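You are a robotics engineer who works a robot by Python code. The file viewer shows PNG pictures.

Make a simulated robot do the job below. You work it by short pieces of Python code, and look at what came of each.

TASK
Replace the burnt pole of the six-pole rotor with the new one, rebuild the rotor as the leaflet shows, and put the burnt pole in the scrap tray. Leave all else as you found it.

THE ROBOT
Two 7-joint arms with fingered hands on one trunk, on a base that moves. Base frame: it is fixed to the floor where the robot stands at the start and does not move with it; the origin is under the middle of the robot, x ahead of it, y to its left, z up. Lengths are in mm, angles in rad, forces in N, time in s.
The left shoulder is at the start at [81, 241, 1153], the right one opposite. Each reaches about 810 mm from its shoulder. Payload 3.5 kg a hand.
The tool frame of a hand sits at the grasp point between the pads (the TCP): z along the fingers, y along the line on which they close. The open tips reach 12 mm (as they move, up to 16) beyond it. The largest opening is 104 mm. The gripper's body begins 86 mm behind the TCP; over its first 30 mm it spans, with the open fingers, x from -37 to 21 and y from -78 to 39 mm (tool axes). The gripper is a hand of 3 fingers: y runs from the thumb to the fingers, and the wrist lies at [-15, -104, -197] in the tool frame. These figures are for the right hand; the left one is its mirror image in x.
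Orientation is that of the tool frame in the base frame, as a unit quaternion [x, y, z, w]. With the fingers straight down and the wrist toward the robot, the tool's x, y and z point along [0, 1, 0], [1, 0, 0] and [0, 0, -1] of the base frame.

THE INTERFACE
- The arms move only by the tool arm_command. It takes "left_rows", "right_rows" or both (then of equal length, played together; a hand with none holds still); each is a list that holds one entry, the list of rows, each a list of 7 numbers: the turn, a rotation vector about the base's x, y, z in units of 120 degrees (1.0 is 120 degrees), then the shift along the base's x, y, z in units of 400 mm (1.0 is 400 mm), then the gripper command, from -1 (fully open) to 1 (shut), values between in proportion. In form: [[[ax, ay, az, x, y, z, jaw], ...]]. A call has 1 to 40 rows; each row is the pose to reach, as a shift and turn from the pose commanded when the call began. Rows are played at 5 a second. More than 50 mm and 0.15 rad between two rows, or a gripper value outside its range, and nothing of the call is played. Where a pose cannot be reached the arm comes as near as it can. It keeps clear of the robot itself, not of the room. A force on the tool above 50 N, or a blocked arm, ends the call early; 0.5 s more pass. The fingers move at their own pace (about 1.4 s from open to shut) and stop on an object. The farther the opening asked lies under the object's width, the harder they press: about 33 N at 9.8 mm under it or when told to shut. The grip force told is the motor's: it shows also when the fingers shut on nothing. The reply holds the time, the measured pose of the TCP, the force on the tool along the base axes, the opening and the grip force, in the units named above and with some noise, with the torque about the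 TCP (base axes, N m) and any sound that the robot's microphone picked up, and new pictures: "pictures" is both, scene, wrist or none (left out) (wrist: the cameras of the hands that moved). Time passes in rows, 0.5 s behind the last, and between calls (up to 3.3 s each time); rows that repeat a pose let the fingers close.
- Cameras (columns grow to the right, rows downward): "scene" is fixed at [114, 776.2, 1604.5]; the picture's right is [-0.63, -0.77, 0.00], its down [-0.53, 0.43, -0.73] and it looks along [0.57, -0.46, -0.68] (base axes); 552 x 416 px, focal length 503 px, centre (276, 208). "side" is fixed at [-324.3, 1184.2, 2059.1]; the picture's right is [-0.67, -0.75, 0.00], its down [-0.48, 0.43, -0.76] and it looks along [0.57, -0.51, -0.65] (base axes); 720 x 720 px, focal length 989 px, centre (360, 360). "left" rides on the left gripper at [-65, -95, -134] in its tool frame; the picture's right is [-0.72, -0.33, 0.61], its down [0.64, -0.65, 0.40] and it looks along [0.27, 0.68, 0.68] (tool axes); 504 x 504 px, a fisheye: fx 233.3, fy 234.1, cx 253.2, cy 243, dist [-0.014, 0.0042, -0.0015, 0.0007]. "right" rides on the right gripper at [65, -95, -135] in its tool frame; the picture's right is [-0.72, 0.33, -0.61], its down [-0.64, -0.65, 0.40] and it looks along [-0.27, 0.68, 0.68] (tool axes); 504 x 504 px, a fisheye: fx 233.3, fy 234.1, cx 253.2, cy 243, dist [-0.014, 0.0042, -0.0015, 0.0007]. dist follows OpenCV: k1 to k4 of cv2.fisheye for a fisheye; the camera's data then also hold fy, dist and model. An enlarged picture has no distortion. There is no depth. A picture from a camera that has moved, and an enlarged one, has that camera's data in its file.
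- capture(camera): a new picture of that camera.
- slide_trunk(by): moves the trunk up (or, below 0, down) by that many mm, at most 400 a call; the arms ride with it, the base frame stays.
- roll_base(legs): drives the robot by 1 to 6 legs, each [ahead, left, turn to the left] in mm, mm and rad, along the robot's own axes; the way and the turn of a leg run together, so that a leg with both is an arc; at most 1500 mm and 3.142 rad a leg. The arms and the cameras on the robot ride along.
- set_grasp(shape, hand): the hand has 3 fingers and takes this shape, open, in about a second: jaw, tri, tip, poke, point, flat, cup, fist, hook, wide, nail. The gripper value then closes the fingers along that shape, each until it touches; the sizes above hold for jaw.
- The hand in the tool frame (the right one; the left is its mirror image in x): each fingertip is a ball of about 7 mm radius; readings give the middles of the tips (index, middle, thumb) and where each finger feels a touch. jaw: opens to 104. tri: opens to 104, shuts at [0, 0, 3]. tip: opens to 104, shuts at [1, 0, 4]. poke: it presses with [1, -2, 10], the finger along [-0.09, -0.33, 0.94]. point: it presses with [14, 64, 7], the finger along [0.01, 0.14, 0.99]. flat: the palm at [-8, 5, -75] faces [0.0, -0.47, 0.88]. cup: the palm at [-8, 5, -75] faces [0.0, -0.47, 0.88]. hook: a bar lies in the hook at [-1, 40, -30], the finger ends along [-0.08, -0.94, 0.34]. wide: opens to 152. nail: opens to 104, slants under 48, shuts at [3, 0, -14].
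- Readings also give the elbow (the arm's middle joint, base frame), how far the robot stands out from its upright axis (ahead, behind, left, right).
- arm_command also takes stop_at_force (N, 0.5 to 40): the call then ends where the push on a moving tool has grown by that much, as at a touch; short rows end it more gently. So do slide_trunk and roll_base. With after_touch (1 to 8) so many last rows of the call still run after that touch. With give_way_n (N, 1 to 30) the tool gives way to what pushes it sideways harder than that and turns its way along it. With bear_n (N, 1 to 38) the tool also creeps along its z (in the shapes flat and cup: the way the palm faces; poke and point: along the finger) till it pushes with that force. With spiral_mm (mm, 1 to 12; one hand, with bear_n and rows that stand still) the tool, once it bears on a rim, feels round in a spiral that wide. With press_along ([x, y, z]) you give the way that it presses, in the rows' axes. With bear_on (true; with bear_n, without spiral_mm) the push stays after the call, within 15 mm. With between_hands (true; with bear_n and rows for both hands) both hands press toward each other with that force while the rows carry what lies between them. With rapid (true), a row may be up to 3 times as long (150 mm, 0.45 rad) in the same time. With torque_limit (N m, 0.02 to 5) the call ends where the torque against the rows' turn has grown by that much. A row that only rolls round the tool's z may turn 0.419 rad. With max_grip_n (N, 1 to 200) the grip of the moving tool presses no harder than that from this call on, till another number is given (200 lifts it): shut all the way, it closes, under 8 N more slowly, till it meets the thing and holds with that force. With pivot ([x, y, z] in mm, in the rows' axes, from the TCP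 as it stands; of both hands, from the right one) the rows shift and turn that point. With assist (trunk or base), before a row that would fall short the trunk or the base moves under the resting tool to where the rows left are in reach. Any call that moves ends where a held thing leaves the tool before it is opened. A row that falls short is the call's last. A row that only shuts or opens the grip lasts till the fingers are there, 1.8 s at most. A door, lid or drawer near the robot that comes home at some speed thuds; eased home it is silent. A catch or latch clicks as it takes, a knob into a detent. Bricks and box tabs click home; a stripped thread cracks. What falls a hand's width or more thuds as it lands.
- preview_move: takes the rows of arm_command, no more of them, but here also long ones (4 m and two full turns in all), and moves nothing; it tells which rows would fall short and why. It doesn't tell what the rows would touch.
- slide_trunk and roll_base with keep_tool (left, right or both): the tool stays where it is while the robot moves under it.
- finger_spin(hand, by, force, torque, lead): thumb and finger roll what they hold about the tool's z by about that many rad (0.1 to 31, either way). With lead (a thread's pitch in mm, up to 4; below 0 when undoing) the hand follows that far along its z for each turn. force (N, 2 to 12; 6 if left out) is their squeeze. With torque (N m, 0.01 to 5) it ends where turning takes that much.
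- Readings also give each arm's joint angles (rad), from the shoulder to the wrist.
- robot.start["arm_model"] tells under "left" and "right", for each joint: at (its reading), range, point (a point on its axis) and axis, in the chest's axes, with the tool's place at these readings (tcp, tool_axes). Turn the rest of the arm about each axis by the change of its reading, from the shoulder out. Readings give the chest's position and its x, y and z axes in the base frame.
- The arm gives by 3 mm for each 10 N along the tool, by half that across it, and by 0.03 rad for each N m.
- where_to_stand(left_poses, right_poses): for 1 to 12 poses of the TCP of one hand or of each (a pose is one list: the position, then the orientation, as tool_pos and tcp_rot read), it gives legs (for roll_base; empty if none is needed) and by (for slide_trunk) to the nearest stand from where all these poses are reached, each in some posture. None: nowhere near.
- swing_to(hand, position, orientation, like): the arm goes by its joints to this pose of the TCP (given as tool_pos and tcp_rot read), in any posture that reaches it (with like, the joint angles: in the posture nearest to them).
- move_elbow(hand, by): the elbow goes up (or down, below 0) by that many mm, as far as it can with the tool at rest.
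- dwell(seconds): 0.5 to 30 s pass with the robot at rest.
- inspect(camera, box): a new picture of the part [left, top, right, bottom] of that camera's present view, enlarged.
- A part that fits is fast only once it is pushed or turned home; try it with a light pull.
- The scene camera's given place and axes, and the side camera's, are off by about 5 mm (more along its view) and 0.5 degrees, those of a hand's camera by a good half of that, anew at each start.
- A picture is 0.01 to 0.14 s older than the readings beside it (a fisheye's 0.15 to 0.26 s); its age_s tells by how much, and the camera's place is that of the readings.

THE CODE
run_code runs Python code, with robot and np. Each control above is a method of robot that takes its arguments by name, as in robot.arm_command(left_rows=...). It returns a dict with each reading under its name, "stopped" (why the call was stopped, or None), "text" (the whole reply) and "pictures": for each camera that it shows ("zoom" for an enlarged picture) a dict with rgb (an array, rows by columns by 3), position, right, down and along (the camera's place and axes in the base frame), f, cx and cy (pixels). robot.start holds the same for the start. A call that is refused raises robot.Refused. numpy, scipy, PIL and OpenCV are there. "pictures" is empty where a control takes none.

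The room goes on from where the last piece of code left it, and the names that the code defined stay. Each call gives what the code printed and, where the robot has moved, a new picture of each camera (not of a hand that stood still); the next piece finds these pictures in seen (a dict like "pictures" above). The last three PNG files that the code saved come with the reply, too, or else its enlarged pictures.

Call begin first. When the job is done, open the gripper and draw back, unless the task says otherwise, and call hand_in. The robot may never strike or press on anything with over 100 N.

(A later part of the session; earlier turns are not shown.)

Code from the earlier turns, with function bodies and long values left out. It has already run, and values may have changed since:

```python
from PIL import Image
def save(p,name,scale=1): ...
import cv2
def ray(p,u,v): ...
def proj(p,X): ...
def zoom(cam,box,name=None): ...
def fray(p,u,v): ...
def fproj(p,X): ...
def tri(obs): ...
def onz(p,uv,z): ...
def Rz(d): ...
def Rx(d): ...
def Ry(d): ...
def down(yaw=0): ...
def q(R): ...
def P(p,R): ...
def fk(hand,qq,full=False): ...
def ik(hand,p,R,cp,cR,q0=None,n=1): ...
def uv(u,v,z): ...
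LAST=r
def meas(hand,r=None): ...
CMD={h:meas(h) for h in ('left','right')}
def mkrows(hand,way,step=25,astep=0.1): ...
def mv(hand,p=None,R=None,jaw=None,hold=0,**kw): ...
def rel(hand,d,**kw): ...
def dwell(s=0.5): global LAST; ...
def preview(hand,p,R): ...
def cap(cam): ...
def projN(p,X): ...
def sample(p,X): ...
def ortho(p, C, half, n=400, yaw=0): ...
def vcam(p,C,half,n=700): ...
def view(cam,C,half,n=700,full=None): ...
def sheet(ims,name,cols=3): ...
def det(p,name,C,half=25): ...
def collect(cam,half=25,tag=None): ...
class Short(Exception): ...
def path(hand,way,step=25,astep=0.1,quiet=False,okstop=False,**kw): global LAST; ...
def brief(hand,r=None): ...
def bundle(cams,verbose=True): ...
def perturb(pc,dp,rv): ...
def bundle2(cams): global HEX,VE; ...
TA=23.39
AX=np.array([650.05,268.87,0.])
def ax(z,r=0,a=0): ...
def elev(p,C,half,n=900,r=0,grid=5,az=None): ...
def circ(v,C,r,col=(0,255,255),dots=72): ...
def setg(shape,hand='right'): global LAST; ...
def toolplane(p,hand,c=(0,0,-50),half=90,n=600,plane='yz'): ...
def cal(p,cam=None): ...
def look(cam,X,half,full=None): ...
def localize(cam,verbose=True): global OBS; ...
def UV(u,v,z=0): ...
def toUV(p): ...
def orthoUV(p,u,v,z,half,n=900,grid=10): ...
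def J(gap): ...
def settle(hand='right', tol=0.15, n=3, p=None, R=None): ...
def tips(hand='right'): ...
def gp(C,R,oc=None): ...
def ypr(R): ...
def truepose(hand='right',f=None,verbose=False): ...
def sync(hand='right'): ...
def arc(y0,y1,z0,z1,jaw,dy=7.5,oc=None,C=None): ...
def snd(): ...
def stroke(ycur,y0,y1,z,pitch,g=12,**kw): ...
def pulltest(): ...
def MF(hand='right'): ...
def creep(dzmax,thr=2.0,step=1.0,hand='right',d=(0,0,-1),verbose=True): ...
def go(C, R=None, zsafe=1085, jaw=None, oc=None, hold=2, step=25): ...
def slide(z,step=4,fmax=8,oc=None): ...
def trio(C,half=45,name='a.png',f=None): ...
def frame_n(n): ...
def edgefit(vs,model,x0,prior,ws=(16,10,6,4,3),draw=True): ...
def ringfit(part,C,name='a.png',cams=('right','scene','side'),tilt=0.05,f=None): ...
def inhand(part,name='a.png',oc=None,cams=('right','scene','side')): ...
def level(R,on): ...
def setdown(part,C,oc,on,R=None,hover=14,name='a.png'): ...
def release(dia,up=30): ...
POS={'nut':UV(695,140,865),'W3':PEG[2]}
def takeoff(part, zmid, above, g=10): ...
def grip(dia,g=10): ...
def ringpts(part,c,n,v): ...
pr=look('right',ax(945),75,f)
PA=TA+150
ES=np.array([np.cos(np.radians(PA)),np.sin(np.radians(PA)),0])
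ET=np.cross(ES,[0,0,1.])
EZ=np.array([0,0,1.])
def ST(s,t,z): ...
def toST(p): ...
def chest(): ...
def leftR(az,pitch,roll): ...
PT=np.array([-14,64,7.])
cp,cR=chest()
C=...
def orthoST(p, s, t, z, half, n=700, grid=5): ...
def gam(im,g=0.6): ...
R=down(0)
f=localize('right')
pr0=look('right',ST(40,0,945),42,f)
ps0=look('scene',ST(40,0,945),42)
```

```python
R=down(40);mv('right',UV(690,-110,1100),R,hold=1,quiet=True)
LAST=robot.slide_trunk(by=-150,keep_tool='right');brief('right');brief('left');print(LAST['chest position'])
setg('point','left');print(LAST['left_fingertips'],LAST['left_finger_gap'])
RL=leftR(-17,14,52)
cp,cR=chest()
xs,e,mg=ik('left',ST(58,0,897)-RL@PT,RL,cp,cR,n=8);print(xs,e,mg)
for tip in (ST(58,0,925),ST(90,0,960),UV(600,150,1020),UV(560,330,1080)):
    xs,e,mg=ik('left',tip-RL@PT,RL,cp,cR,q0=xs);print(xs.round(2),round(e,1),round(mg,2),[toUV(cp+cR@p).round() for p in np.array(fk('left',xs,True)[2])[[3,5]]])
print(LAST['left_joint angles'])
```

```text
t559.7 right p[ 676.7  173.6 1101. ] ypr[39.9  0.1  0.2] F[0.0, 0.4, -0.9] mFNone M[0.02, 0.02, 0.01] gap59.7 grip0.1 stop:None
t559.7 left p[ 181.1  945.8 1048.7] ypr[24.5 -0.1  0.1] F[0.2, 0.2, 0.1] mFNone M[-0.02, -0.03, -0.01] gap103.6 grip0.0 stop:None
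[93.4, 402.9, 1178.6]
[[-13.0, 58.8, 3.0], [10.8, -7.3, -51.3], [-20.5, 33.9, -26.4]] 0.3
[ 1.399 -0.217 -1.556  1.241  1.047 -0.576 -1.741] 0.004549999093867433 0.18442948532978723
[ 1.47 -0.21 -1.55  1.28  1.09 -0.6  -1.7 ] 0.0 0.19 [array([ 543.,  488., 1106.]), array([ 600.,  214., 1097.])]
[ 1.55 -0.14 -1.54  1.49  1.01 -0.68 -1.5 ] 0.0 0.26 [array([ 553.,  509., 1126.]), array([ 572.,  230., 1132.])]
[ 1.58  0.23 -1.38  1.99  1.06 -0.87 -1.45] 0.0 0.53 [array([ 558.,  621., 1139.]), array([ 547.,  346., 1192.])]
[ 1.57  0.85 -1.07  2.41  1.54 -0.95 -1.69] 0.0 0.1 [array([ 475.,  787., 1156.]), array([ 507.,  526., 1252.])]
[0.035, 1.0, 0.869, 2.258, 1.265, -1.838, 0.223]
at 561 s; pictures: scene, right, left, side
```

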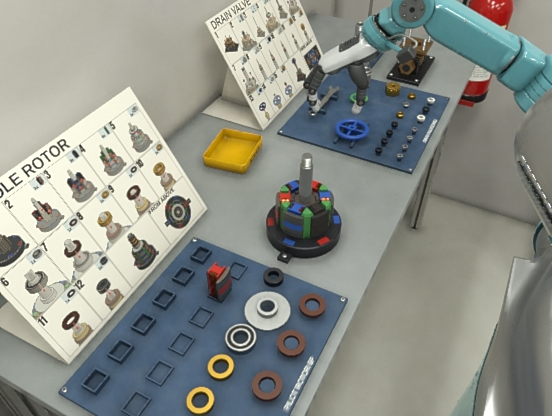

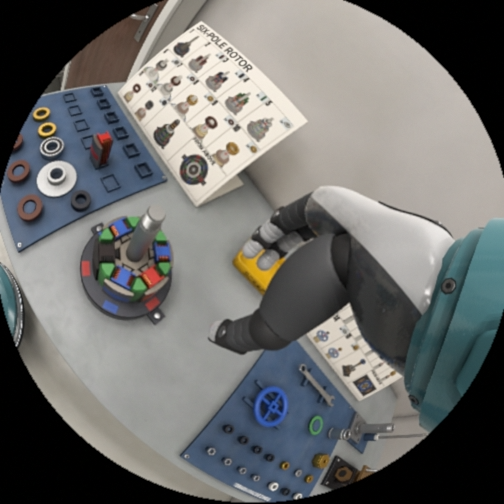

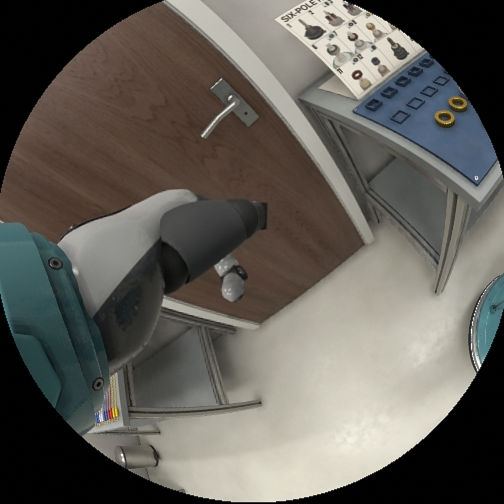

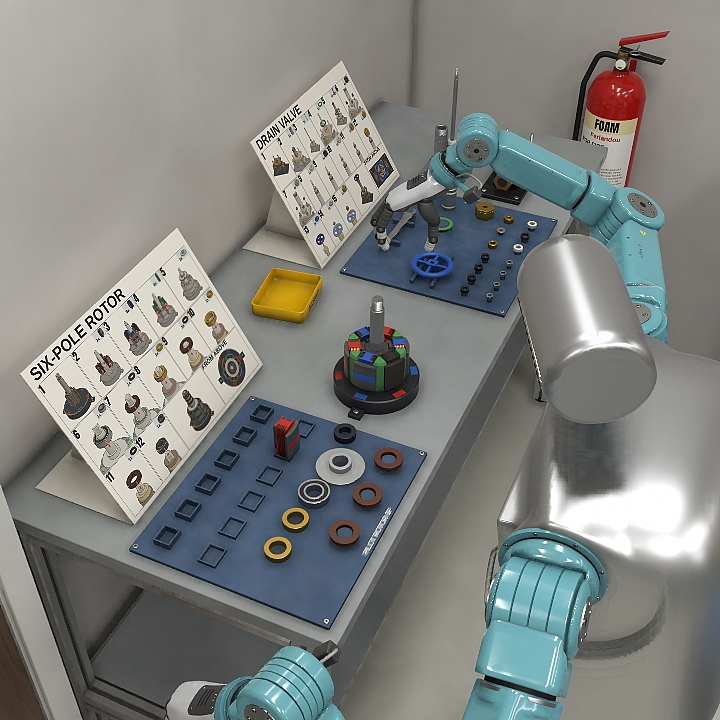

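```python
tL=ST(58,0,897)-RL@PT
for n,p in dict(cam=(-65,-95,-134),wrist=(15,-104,-197),thumb=(-20,34,-26),mid=(11,-7,-51),knuckle=(-6,35,-80),kn2=(25,40,-80),tb=(-20,-40,-80)).items(): print(n,toST(tL+RL@np.array(p,float)).round())
pre=UV(610,190,1060)-RL@PT
xs,e,mg=ik('left',pre,RL,cp,cR,q0=[1.58,0.23,-1.38,1.99,1.06,-0.87,-1.45]);print(xs,e,mg)
x0=np.array(LAST['left_joint angles'])
for s in np.linspace(0,1,6):
    t,Rr,pts=fk('left',x0+(xs-x0)*s,True);print([toUV(cp+cR@p).round() for p in (t,pts[5],pts[3])])
```

```text
cam [151. 176. 987.]
wrist [ 202.  143. 1069.]
thumb [ 81.  32. 918.]
mid [ 91.  47. 973.]
knuckle [132.  32. 941.]
kn2 [131.   8. 962.]
tb [111.  97. 976.]
[ 1.65   0.351 -1.302  2.033  1.247 -0.898 -1.542] 0.00023807810760495158 0.4802453541395
[array([ 540.,  796., 1047.]), array([ 435.,  809., 1244.]), array([ 258.,  839., 1030.])]
[array([ 619.,  708., 1033.]), array([ 499.,  772., 1211.]), array([ 320.,  813., 1000.])]
[array([ 683.,  585., 1056.]), array([ 559.,  693., 1208.]), array([395., 780., 998.])]
[array([ 706.,  444., 1099.]), array([ 591.,  587., 1226.]), array([ 467.,  741., 1028.])]
[array([ 683.,  311., 1126.]), array([ 584.,  475., 1242.]), array([ 522.,  699., 1086.])]
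[array([ 641.,  218., 1111.]), array([ 557.,  386., 1232.]), array([ 552.,  657., 1163.])]
at 561 s; pictures: none, as the robot has not moved
```

```python
LAST=robot.swing_to(hand='left',position=pre.tolist(),orientation=q(RL),like=xs.tolist());brief('left');print(LAST['left_joint angles'])
CMD['left']=(pre.copy(),RL.copy());print(meas('left')[0]-pre)
assert np.linalg.norm(meas('left')[0]-pre)<4
preview('left',ST(95,0,935)-RL@PT,RL)
mv('left',ST(105,10,1000)-RL@PT,quiet=True)
mv('left',ST(85,0,925)-RL@PT,hold=3,step=12,stop_at_force=6);print(LAST['left_joint angles'],toST(tips('left')[0]))
sheet([view(c,ST(80,10,920),90,700) for c in('right','scene')],'a.png')
```

```text
t565.1 left p[ 502.8  454.3 1111.9] ypr[-117.5   36.5   72.6] F[0.4, 0.5, -0.8] mFNone M[-0.01, 0.02, -0.02] gap0.3 grip0.1 stop:None
[1.642, 0.351, -1.293, 2.04, 1.239, -0.902, -1.536]
[ 0.957 -0.654  1.27 ]
every row is in reach
left fingertips at the last pose, as now bent (base frame): [[554.0, 284.0, 940.0], [523.0, 333.0, 1011.0], [536.0, 315.0, 961.0]]
t570.8 left p[583.9 316.5 976. ] ypr[-117.5   36.5   72.6] F[-0.2, -0.3, 0.3] mF[0.26, -0.24, -0.45] M[-0.02, 0.0, -0.03] gap0.3 grip0.0 stop:None
[1.473, -0.147, -1.578, 1.44, 0.951, -0.628, -1.525] [ 86.351   2.845 930.132]
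at 571 s; pictures: scene, left, side, a.png
```

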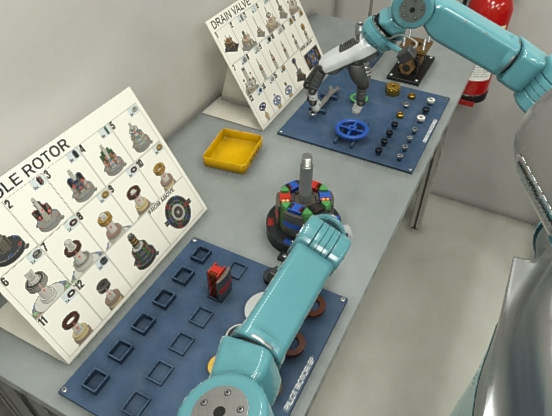

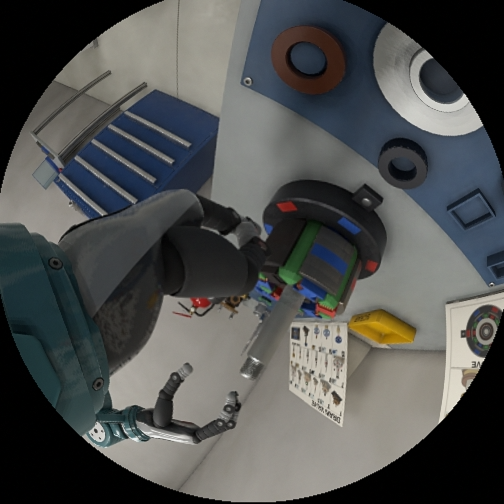

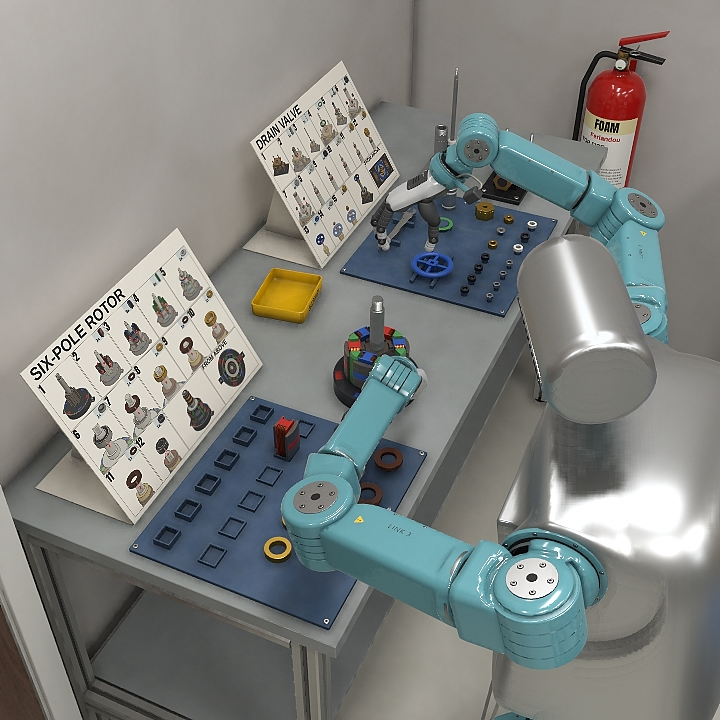

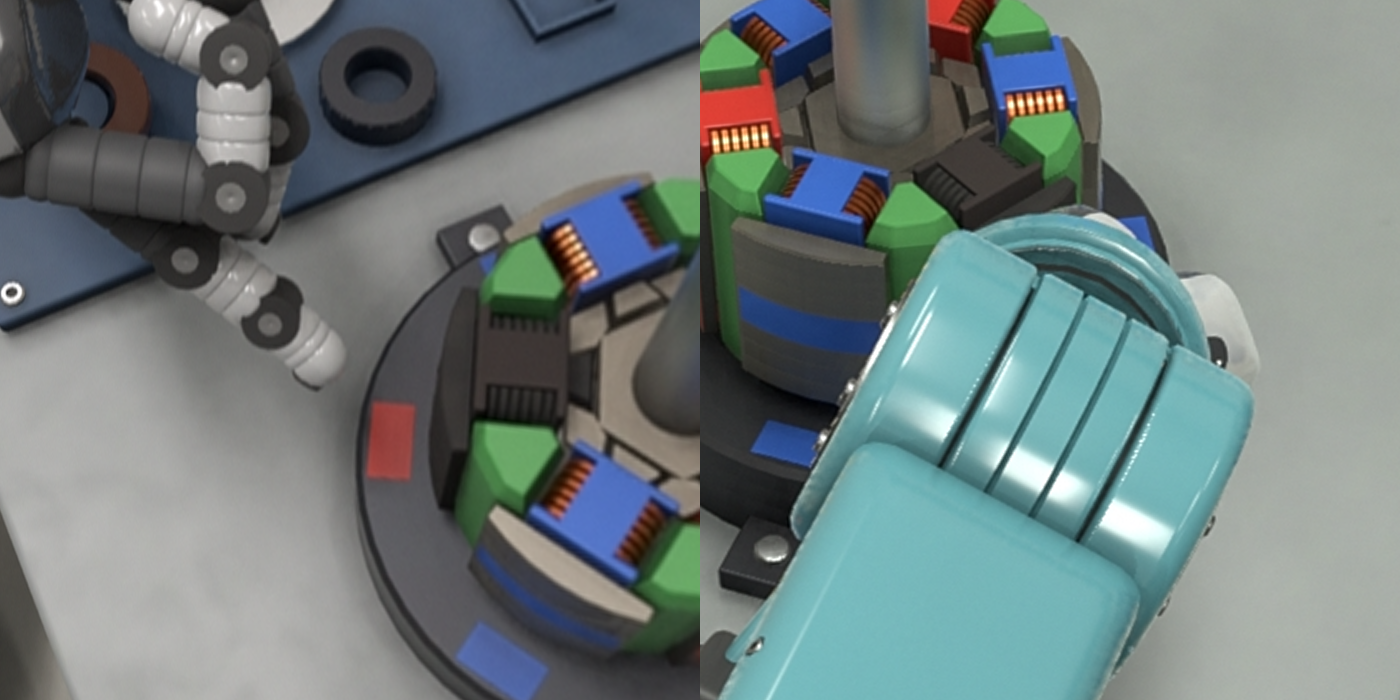

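```python
def tiltR(yaw,tilt):
    # fingers down, the hand leaning toward the tool's +x by tilt
    return down(yaw)@Ry(-tilt)
RP=tiltR(PA-90,20);print(RP[:,0]@ES,RP[:,2]@ES,RP[:,1]@ET)
OP=np.array([-2.6,-0.2,3.5])
CMD['right']=truepose('right')
mv('right',gp(ST(36.7,0,1085),RP,OP),RP,J(52),hold=1,quiet=True)
mv('right',gp(ST(36.7,0,1010),RP,OP),hold=3,step=12,stop_at_force=5);sync()
print([toST(t).round(1) for t in tips()],LAST['right_joint angles'])
PTc=np.array([-13,58.8,3.])
mv('left',ST(72,0,898)-RL@PTc,step=6,hold=3,stop_at_force=5);print(toST(tips('left')[0]))
creep(14,thr=3,hand='left',d=-ES);print(toST(tips('left')[0]),toST(CMD['left'][0]+RL@PTc));brief('left')
sheet([view(c,ST(55,0,935),70,700) for c in('right','scene')],'a.png')
```

```text
0.9396926207859083 -0.34202014332566866 0.9999999999999999
t577.0 right p[ 610.1  273.6 1013. ] ypr[ 83.3  -0.  -20.2] F[0.0, 0.7, -0.3] mF[0.03, -0.49, -0.07] M[-0.01, 0.02, 0.01] gap52.7 grip0.1 stop:None
sync [0.51 0.26 1.17] [-0.11 -0.31 -0.1 ]
[array([  44.9,   34.2, 1006.8]), array([  29.2,   33.4, 1013.5]), array([  38.9,  -33.5, 1010.4])] [1.258, 1.457, -0.979, 2.126, 1.548, -0.986, -0.48]
t579.2 left p[597.6 311.4 944.4] ypr[-117.5   36.5   72.6] F[-0.4, -0.7, 0.8] mF[-0.24, -0.33, 0.39] M[-0.01, -0.01, -0.06] gap0.3 grip0.0 stop:None
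[ 72.155  -0.644 898.532]
creep False f0 [ 0.17 -0.24  0.11] [(943.8, [0.0, 0.2, -0.0]), (943.8, [-0.2, 0.2, -0.1]), (943.8, [-0.1, 0.4, -0.2]), (943.8, [-0.2, 0.0, -0.1]), (943.8, [0.2, 0.2, 0.0]), (943.8, [-0.5, 0.5, -0.2]), (943.8, [-0.2, 0.3, -0.2]), (943.8, [-0.5, 0.2, -0.3]), (943.8, [-0.5, 0.5, 0.4]), (943.8, [-0.4, 0.1, -0.4]), (943.8, [-0.2, 0.2, -0.5]), (943.8, [-0.3, 0.2, -0.1]), (943.8, [-0.8, 0.3, 0.0]), (943.8, [-0.9, 0.6, -0.6])] []
[ 61.545  -2.226 897.434] [ 58.  -0. 898.]
t592.9 left p[611.1 310.8 944.3] ypr[-117.4   36.4   72.6] F[-0.5, 0.6, -0.5] mF[-0.76, 0.31, -0.49] M[0.0, 0.01, -0.06] gap96.1 grip0.1 stop:None
    left_touch: [[-12.8, 60.2, 4.4], -, -]
at 593 s; pictures: scene, right, left, side, a.png
```

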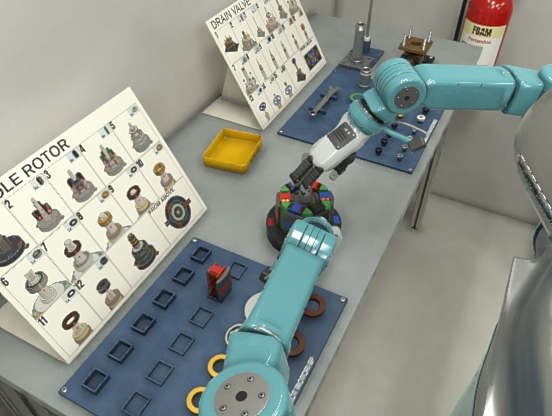

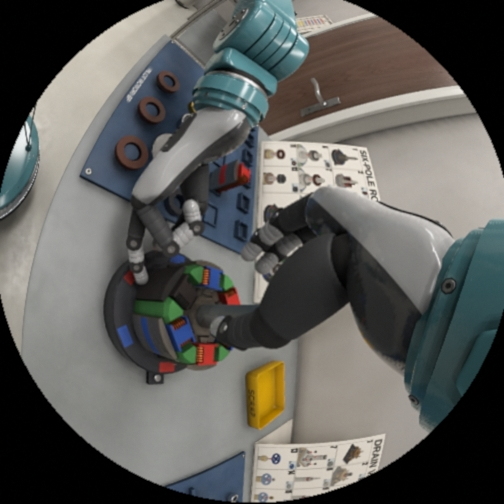

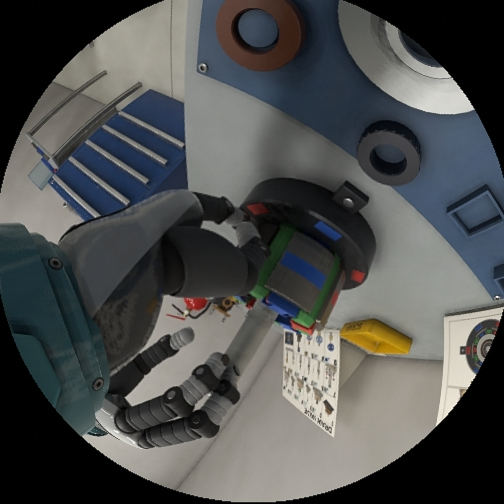

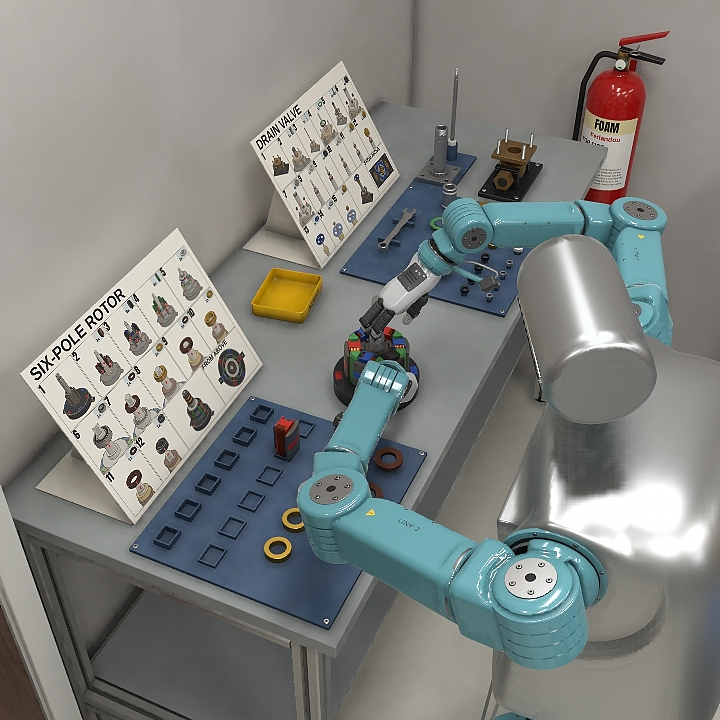

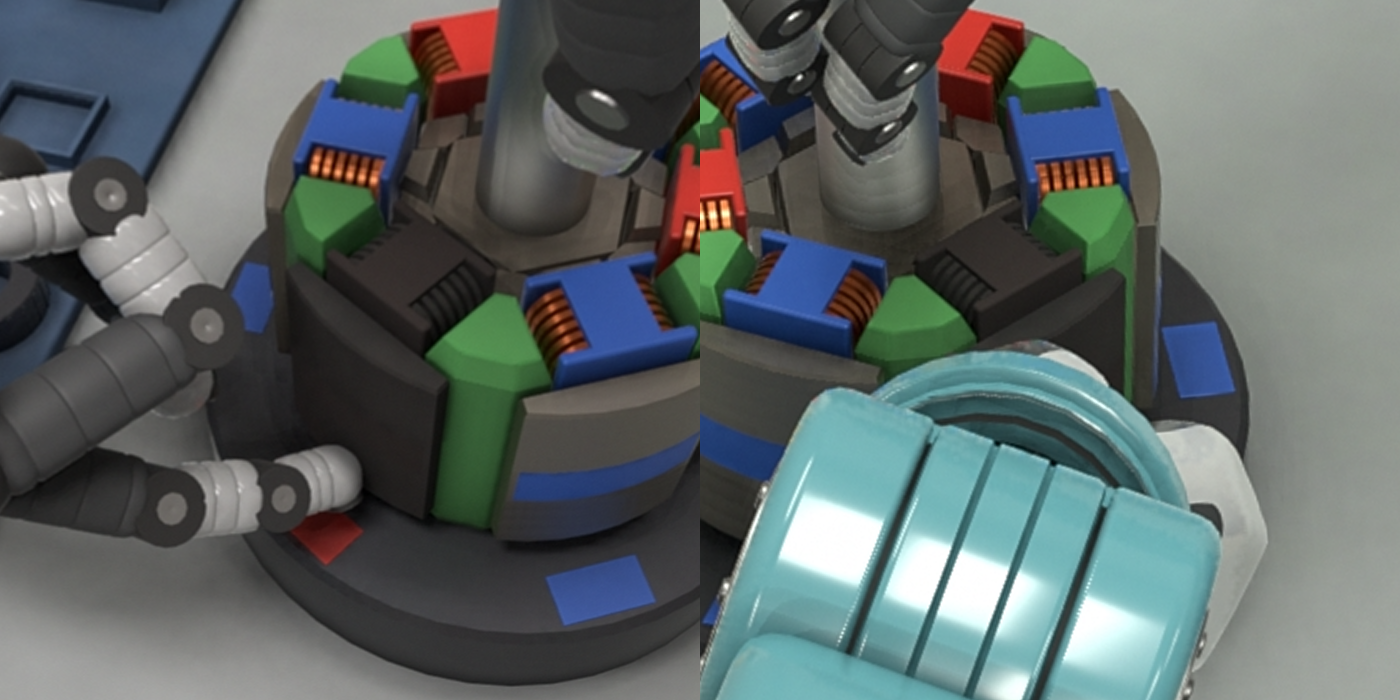

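```python
for k in range(6):
    rel('left',-ES*1.5,hold=3,quiet=True);F=MF('left');print(toST(CMD['left'][0]+RL@PTc).round(1),toST(tips('left')[0]).round(1),'Fs,t,z',np.round([F@ES,F@ET,F[2]],1),LAST['left_fingertips'][0],LAST.get('left_touch'))
    if F@ES>6: break
sheet([view(c,ST(60,0,915),50,600) for c in('right','left')],'a.png')
```

```text
[ 56.5  -0.  898. ] [ 61.5  -1.8 896.9] Fs,t,z [2.4 0.1 0.8] [-12.4, 62.6, 0.9] [[-13.5, 61.3, 4.9], None, None]
[ 55.  -0. 898.] [ 61.1  -1.8 896.5] Fs,t,z [3.5 0.6 1.4] [-14.2, 63.0, 0.2] [[-13.9, 60.8, 4.9], None, None]
[ 53.5  -0.  898. ] [ 63.3  -1.3 895.2] Fs,t,z [5.4 0.5 0.5] [-14.2, 62.6, -0.6] [[-13.8, 62.0, 4.1], None, None]
[ 52.  -0. 898.] [ 63.5  -2.  895.3] Fs,t,z [7.1 1.  0.2] [-14.0, 63.1, -0.6] [[-14.2, 62.8, 4.4], None, None]
at 597 s; pictures: scene, left, side, a.png
```

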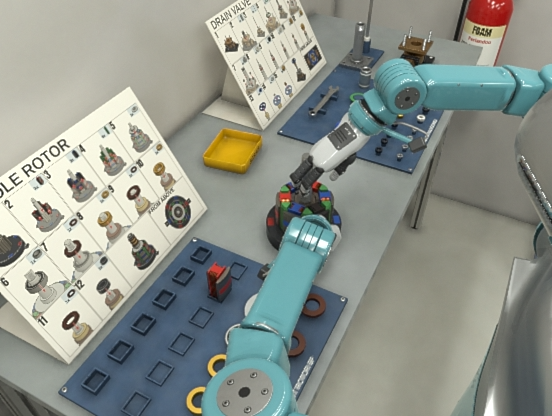

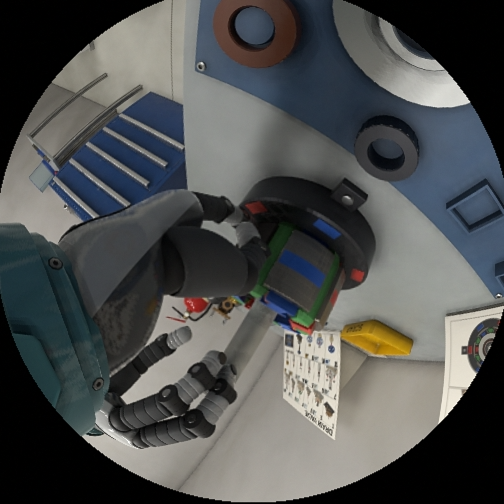

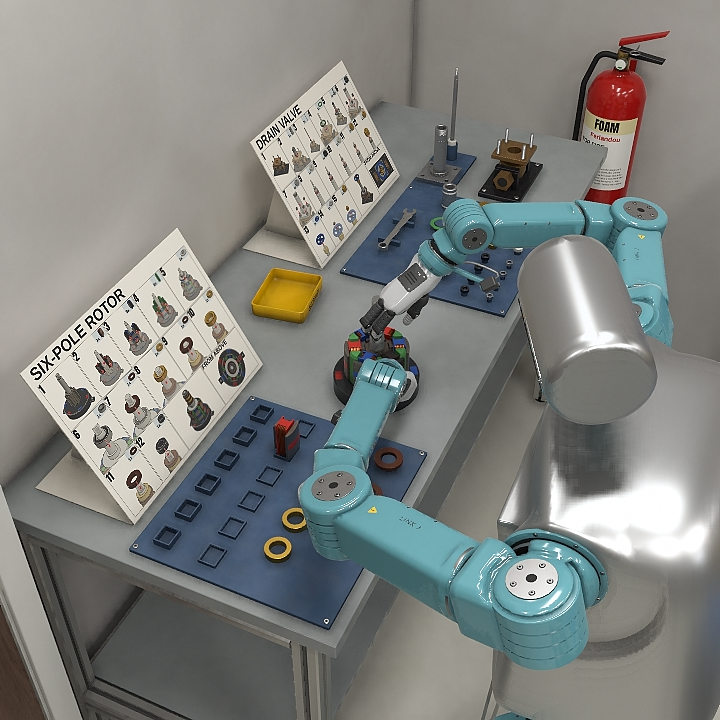

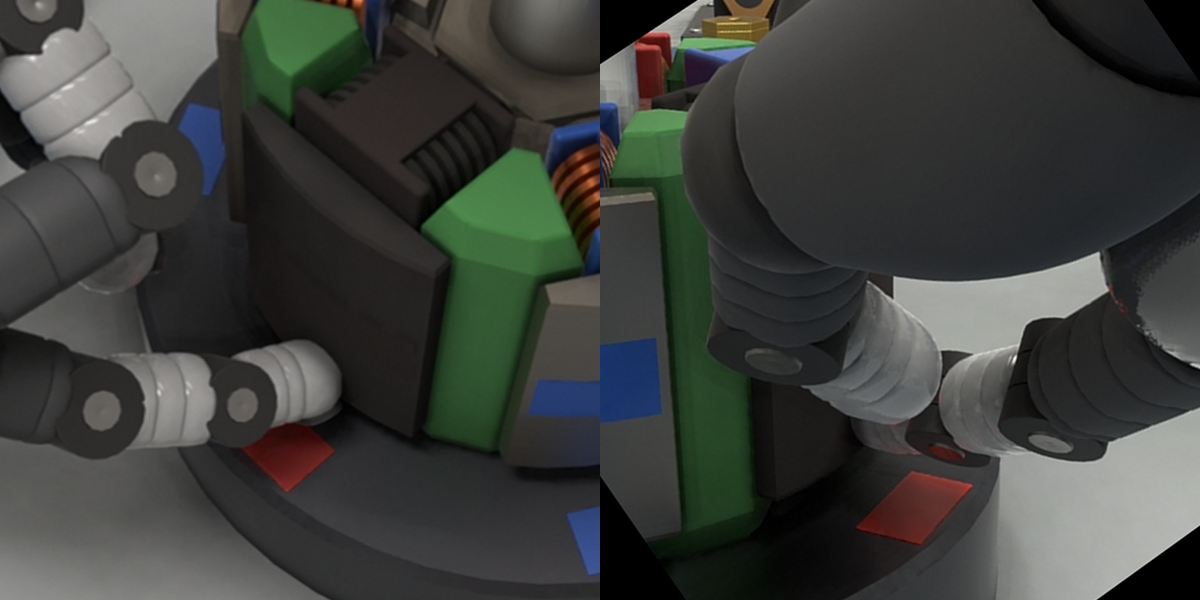

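```python
def lrep():
    F=MF('left');print(toST(CMD['left'][0]+RL@PTc).round(1),toST(tips('left')[0]).round(1),'Fs,t,z',np.round([F@ES,F@ET,F[2]],1),LAST['left_fingertips'][0],LAST.get('left_touch'),snd())
for k in range(5):
    rel('left',[0,0,2],hold=3,quiet=True);lrep()
sheet([view(c,ST(50,0,930),55,600) for c in('right','scene')],'a.png')
```

```text
[ 52.  -0. 900.] [ 61.5  -4.2 895. ] Fs,t,z [ 7.6  1.3 -0. ] [-13.9, 65.1, 0.1] [[-14.3, 62.3, 3.5], None, None] []
[ 52.  -0. 902.] [ 60.9  -3.5 896.5] Fs,t,z [ 6.7 -0.3 -3.2] [-13.9, 65.1, 0.1] [[-14.2, 62.4, 3.6], None, None] []
[ 52.  -0. 904.] [ 61.2  -2.  900.5] Fs,t,z [ 7.7 -0.1 -3.5] [-13.0, 63.4, 0.0] [[-13.1, 61.8, 4.5], None, None] []
[ 52.  -0. 906.] [ 61.2  -3.2 902.7] Fs,t,z [ 7.5 -1.1 -3.9] [-13.0, 63.4, 0.0] [[-12.9, 61.0, 3.4], None, None] []
[ 52.  -0. 908.] [ 62.5  -1.8 902.8] Fs,t,z [ 7.5 -1.1 -4.2] [-14.1, 62.5, -1.4] [[-13.4, 59.9, 3.4], None, None] []
at 602 s; pictures: scene, left, side, a.png
```

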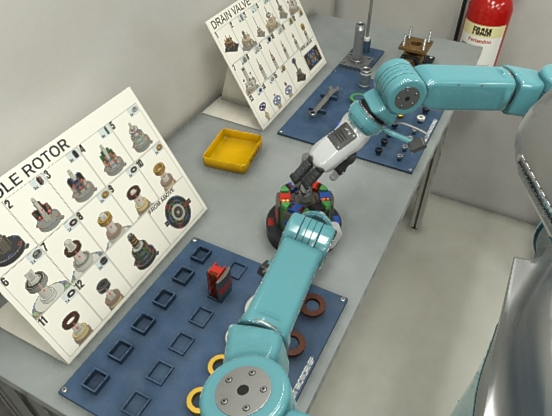

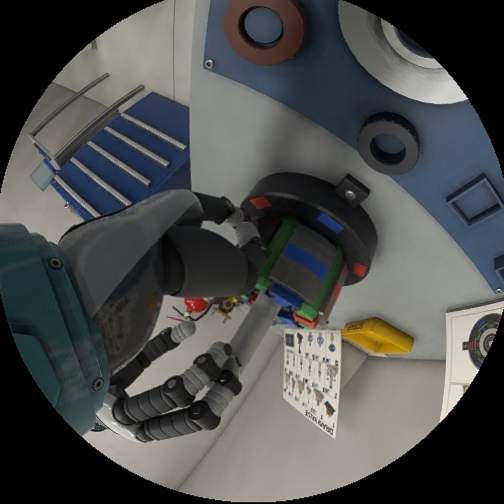

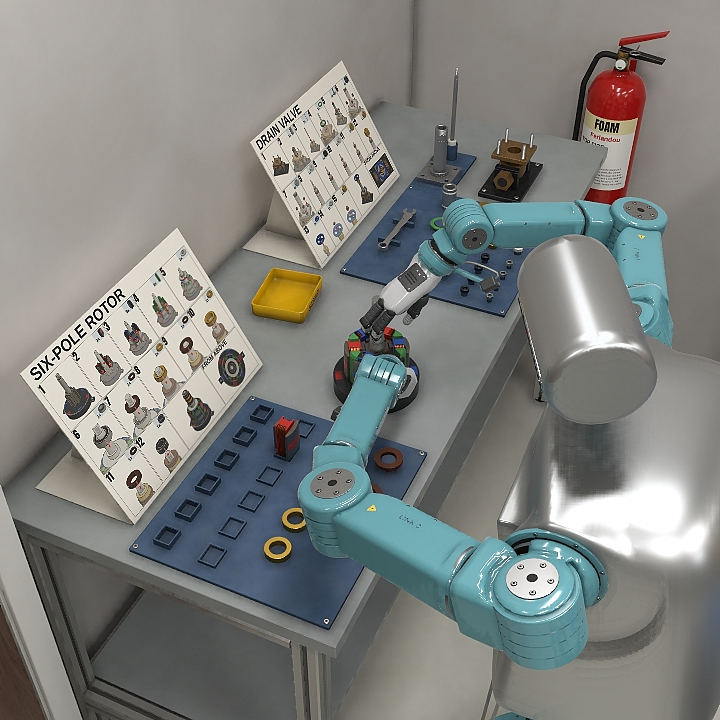

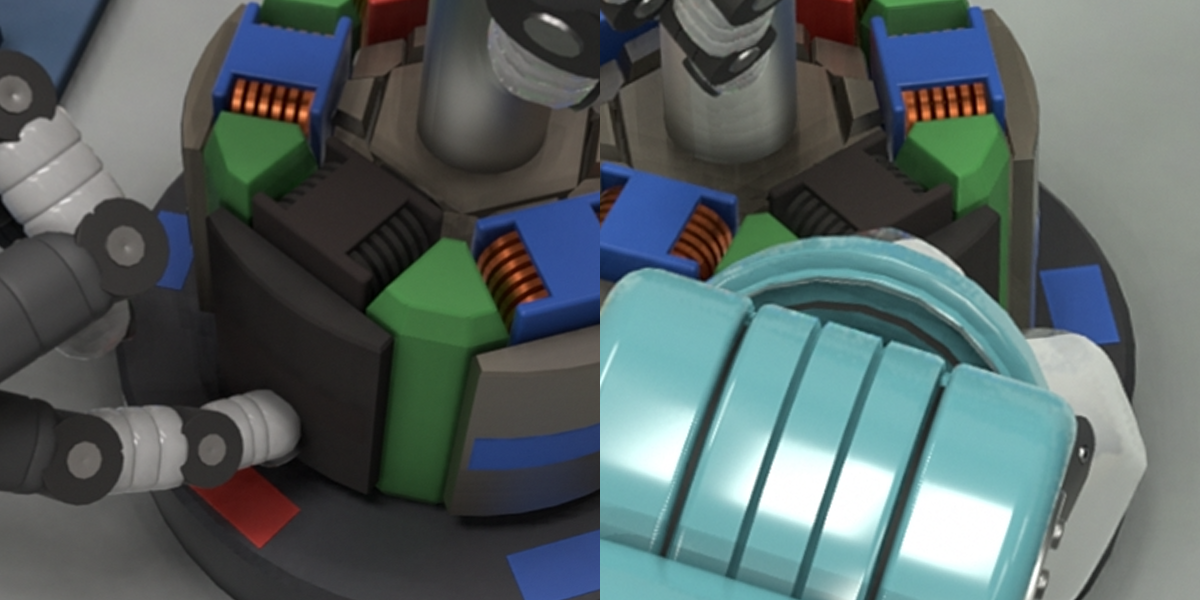

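```python
for k in range(3):
    rel('left',[0,0,3],step=1.5,hold=3,quiet=True);lrep()
sheet([view(c,ST(50,0,930),55,600) for c in('right','scene')],'a.png')
```

```text
[ 52.  -0. 911.] [ 63.3   0.1 905.9] Fs,t,z [ 7.4 -0.3 -3.9] [-14.1, 62.5, -1.4] [[-14.3, 60.8, 4.4], None, None] []
[ 52.  -0. 914.] [ 61.5  -1.8 909.1] Fs,t,z [ 7.2  0.5 -3. ] [-14.3, 63.9, -0.1] [[-14.6, 62.3, 4.2], None, None] []
[ 52.  -0. 917.] [ 60.5  -1.5 912.2] Fs,t,z [ 7.3 -0.3 -3.4] [-14.2, 63.1, 0.4] [[-13.9, 60.9, 4.4], None, None] []
at 606 s; pictures: scene, left, side, a.png
```

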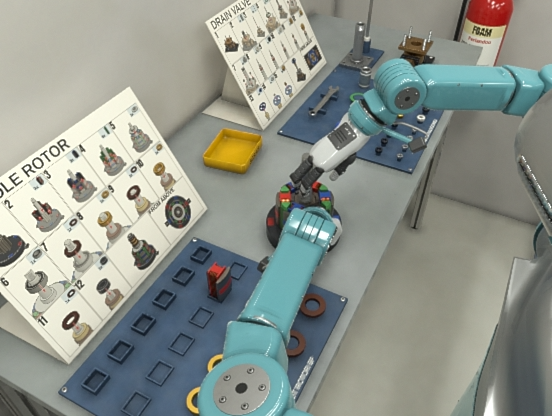

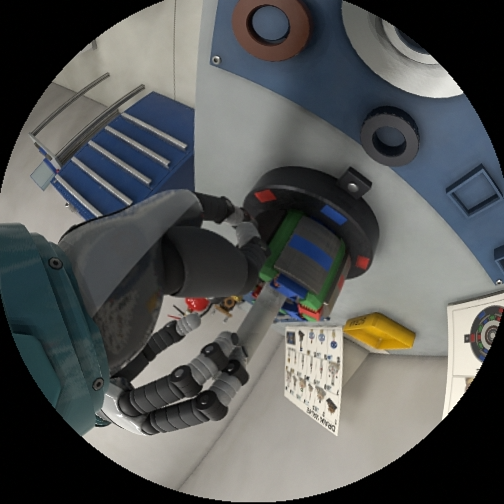

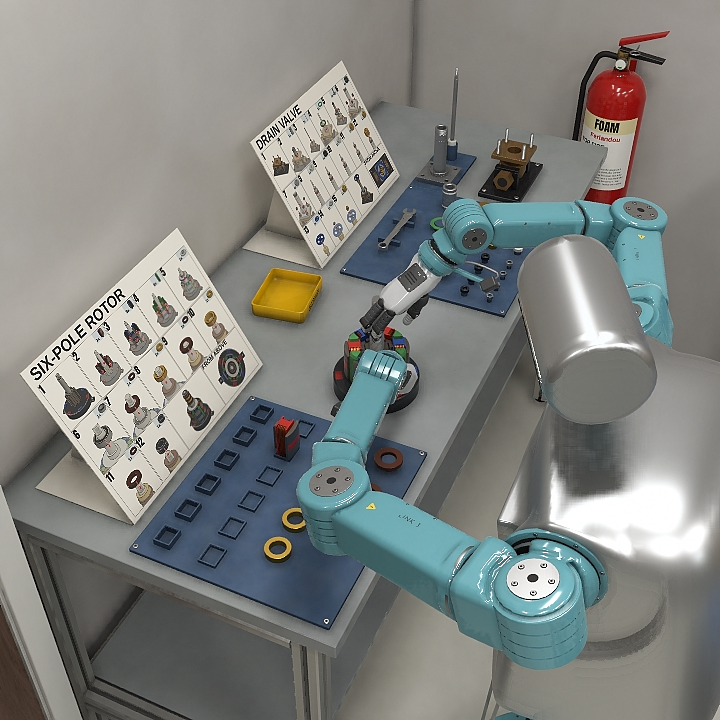

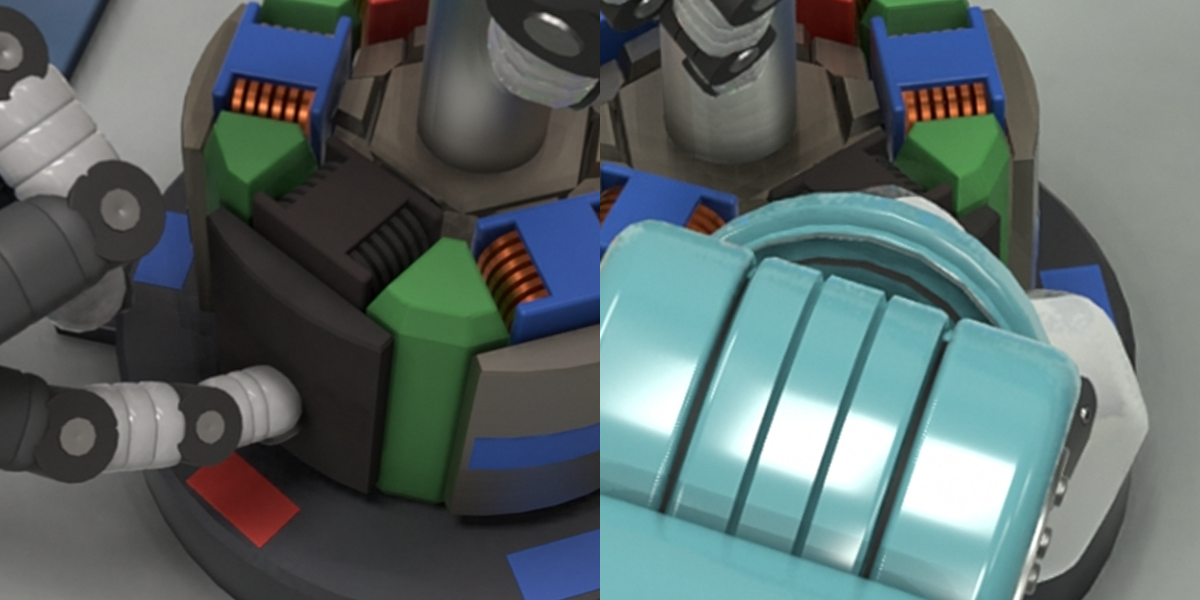

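```python
mv('left',ST(78,0,917)-RL@PTc,step=5,hold=2)
cp,cR=chest()
for a in [(-17,3,35),(-17,3,25),(-12,0,30),(-22,0,30),(-17,-3,20)]:
    R=leftR(*a);x,e,mg=ik('left',ST(55,0,888)-R@PTc,R,cp,cR,q0=LAST['left_joint angles']);t=ST(60,0,888)-R@PTc
    print(a,round(e,1),round(mg,2),x.round(2),{n:toST(t+R@np.array(p,float)).round().tolist() for n,p in dict(cam=(-65,-95,-134),thumbj=(-20,15,-15),thumb=(-20,34,-26),pipm=(11,38,-28),knuckle=(-6,45,-80)).items()})
```

```text
t607.3 left p[592.1 311.9 962.9] ypr[-117.6   36.6   72.4] F[0.0, -0.3, -0.1] mF[0.0, -0.03, -0.03] M[0.0, -0.02, -0.03] gap95.9 grip0.0 stop:None
(-17, 3, 35) 0.0 0.14 [ 1.29 -0.26 -1.56  1.31  0.57 -0.7  -1.7 ] {'cam': [166.0, 152.0, 991.0], 'thumbj': [70.0, 33.0, 921.0], 'thumb': [84.0, 25.0, 906.0], 'pipm': [90.0, -2.0, 920.0], 'knuckle': [140.0, 17.0, 908.0]}
(-17, 3, 25) 0.0 0.07 [ 1.31 -0.33 -1.57  1.28  0.53 -0.83 -1.78] {'cam': [168.0, 134.0, 1012.0], 'thumbj': [71.0, 27.0, 926.0], 'thumb': [84.0, 22.0, 909.0], 'pipm': [91.0, -7.0, 919.0], 'knuckle': [141.0, 14.0, 908.0]}
(-12, 0, 30) 0.0 0.09 [ 1.24 -0.31 -1.56  1.33  0.34 -0.84 -1.6 ] {'cam': [185.0, 134.0, 995.0], 'thumbj': [75.0, 30.0, 922.0], 'thumb': [87.0, 21.0, 906.0], 'pipm': [92.0, -7.0, 918.0], 'knuckle': [143.0, 9.0, 903.0]}
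(-22, 0, 30) 0.0 0.16 [ 1.29 -0.25 -1.57  1.32  0.57 -0.66 -1.84] {'cam': [160.0, 154.0, 995.0], 'thumbj': [70.0, 32.0, 922.0], 'thumb': [83.0, 25.0, 906.0], 'pipm': [93.0, -2.0, 918.0], 'knuckle': [140.0, 23.0, 903.0]}
(-17, -3, 20) 0.0 0.07 [ 1.22 -0.33 -1.57  1.33  0.3  -0.88 -1.77] {'cam': [183.0, 126.0, 1007.0], 'thumbj': [76.0, 25.0, 926.0], 'thumb': [87.0, 20.0, 907.0], 'pipm': [95.0, -9.0, 914.0], 'knuckle': [143.0, 13.0, 899.0]}
at 607 s; pictures: scene, left, side
```

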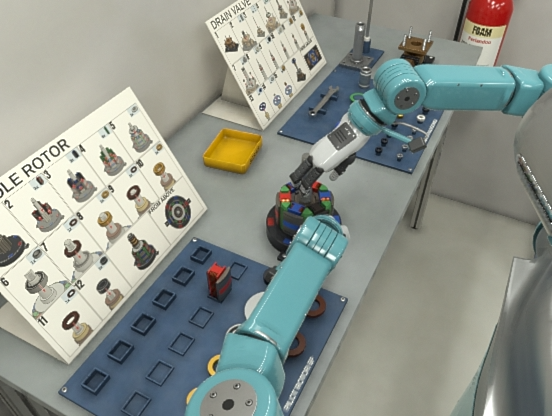

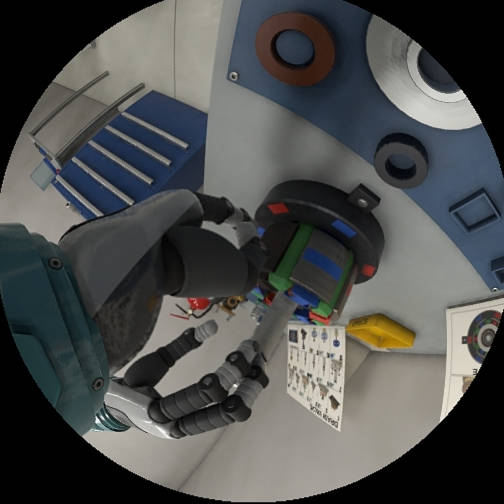

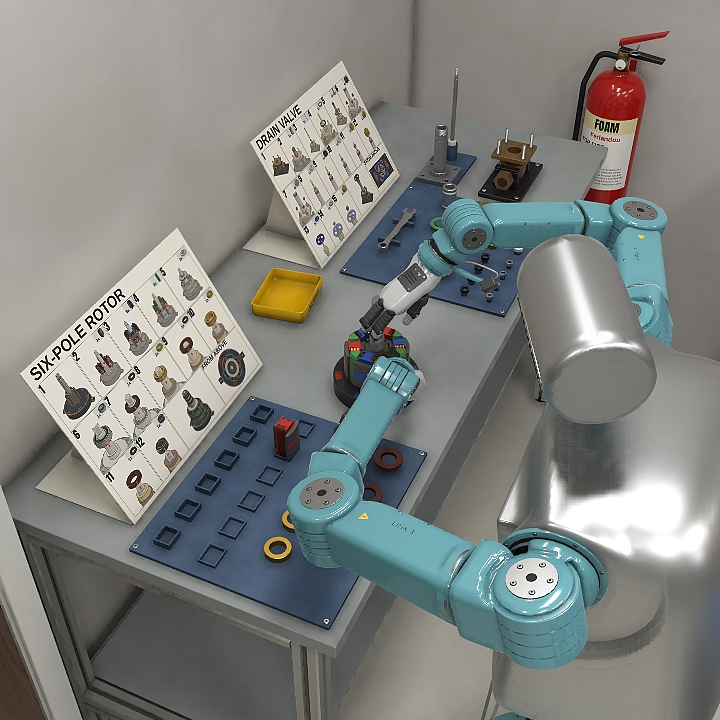

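```python
RL=leftR(-19,2,32)
mv('left',ST(80,1,912)-RL@PTc,RL,astep=0.05,hold=2);print(LAST['left_fingertips'],LAST['left_joint angles'])
mv('left',ST(70,1,893)-RL@PTc,step=4,hold=2,stop_at_force=4)
for k in range(9):
    rel('left',[0,0,-1.2],hold=3,quiet=True);lrep()
    if MF('left')[2]>0.9: break
sheet([view(c,ST(62,0,895),40,600) for c in('right','left')],'a.png')
```

```text
t609.6 left p[576.7 298.3 967.8] ypr[-112.2   57.9   86.5] F[-0.8, -0.2, 0.0] mF[-0.05, -0.09, 0.43] M[0.01, -0.02, 0.04] gap95.9 grip0.0 stop:None
[[-12.9, 62.7, -0.2], [9.8, -7.3, -56.5], [-16.3, 31.0, -27.1]] [1.408, -0.213, -1.628, 1.482, 0.559, -0.761, -1.587]
t611.4 left p[586.  298.  951.1] ypr[-112.2   57.9   86.5] F[-0.1, -0.2, 0.4] mF[0.45, 0.2, -0.32] M[0.02, -0.01, -0.02] gap95.9 grip0.0 stop:None
[ 70.    1.  891.8] [ 73.4   0.2 888.6] Fs,t,z [0.2 0.  0.2] [-12.9, 62.7, -0.2] None []
[ 70.    1.  890.6] [ 73.1  -1.5 888.8] Fs,t,z [0.1 0.3 0.1] [-12.9, 62.7, -0.2] None []
[ 70.    1.  889.4] [ 74.2  -0.  888.2] Fs,t,z [0.3 0.2 1.3] [-12.8, 61.9, 0.1] [[-17.5, 67.5, -0.8], None, None] []
at 614 s; pictures: scene, left, side, a.png
```

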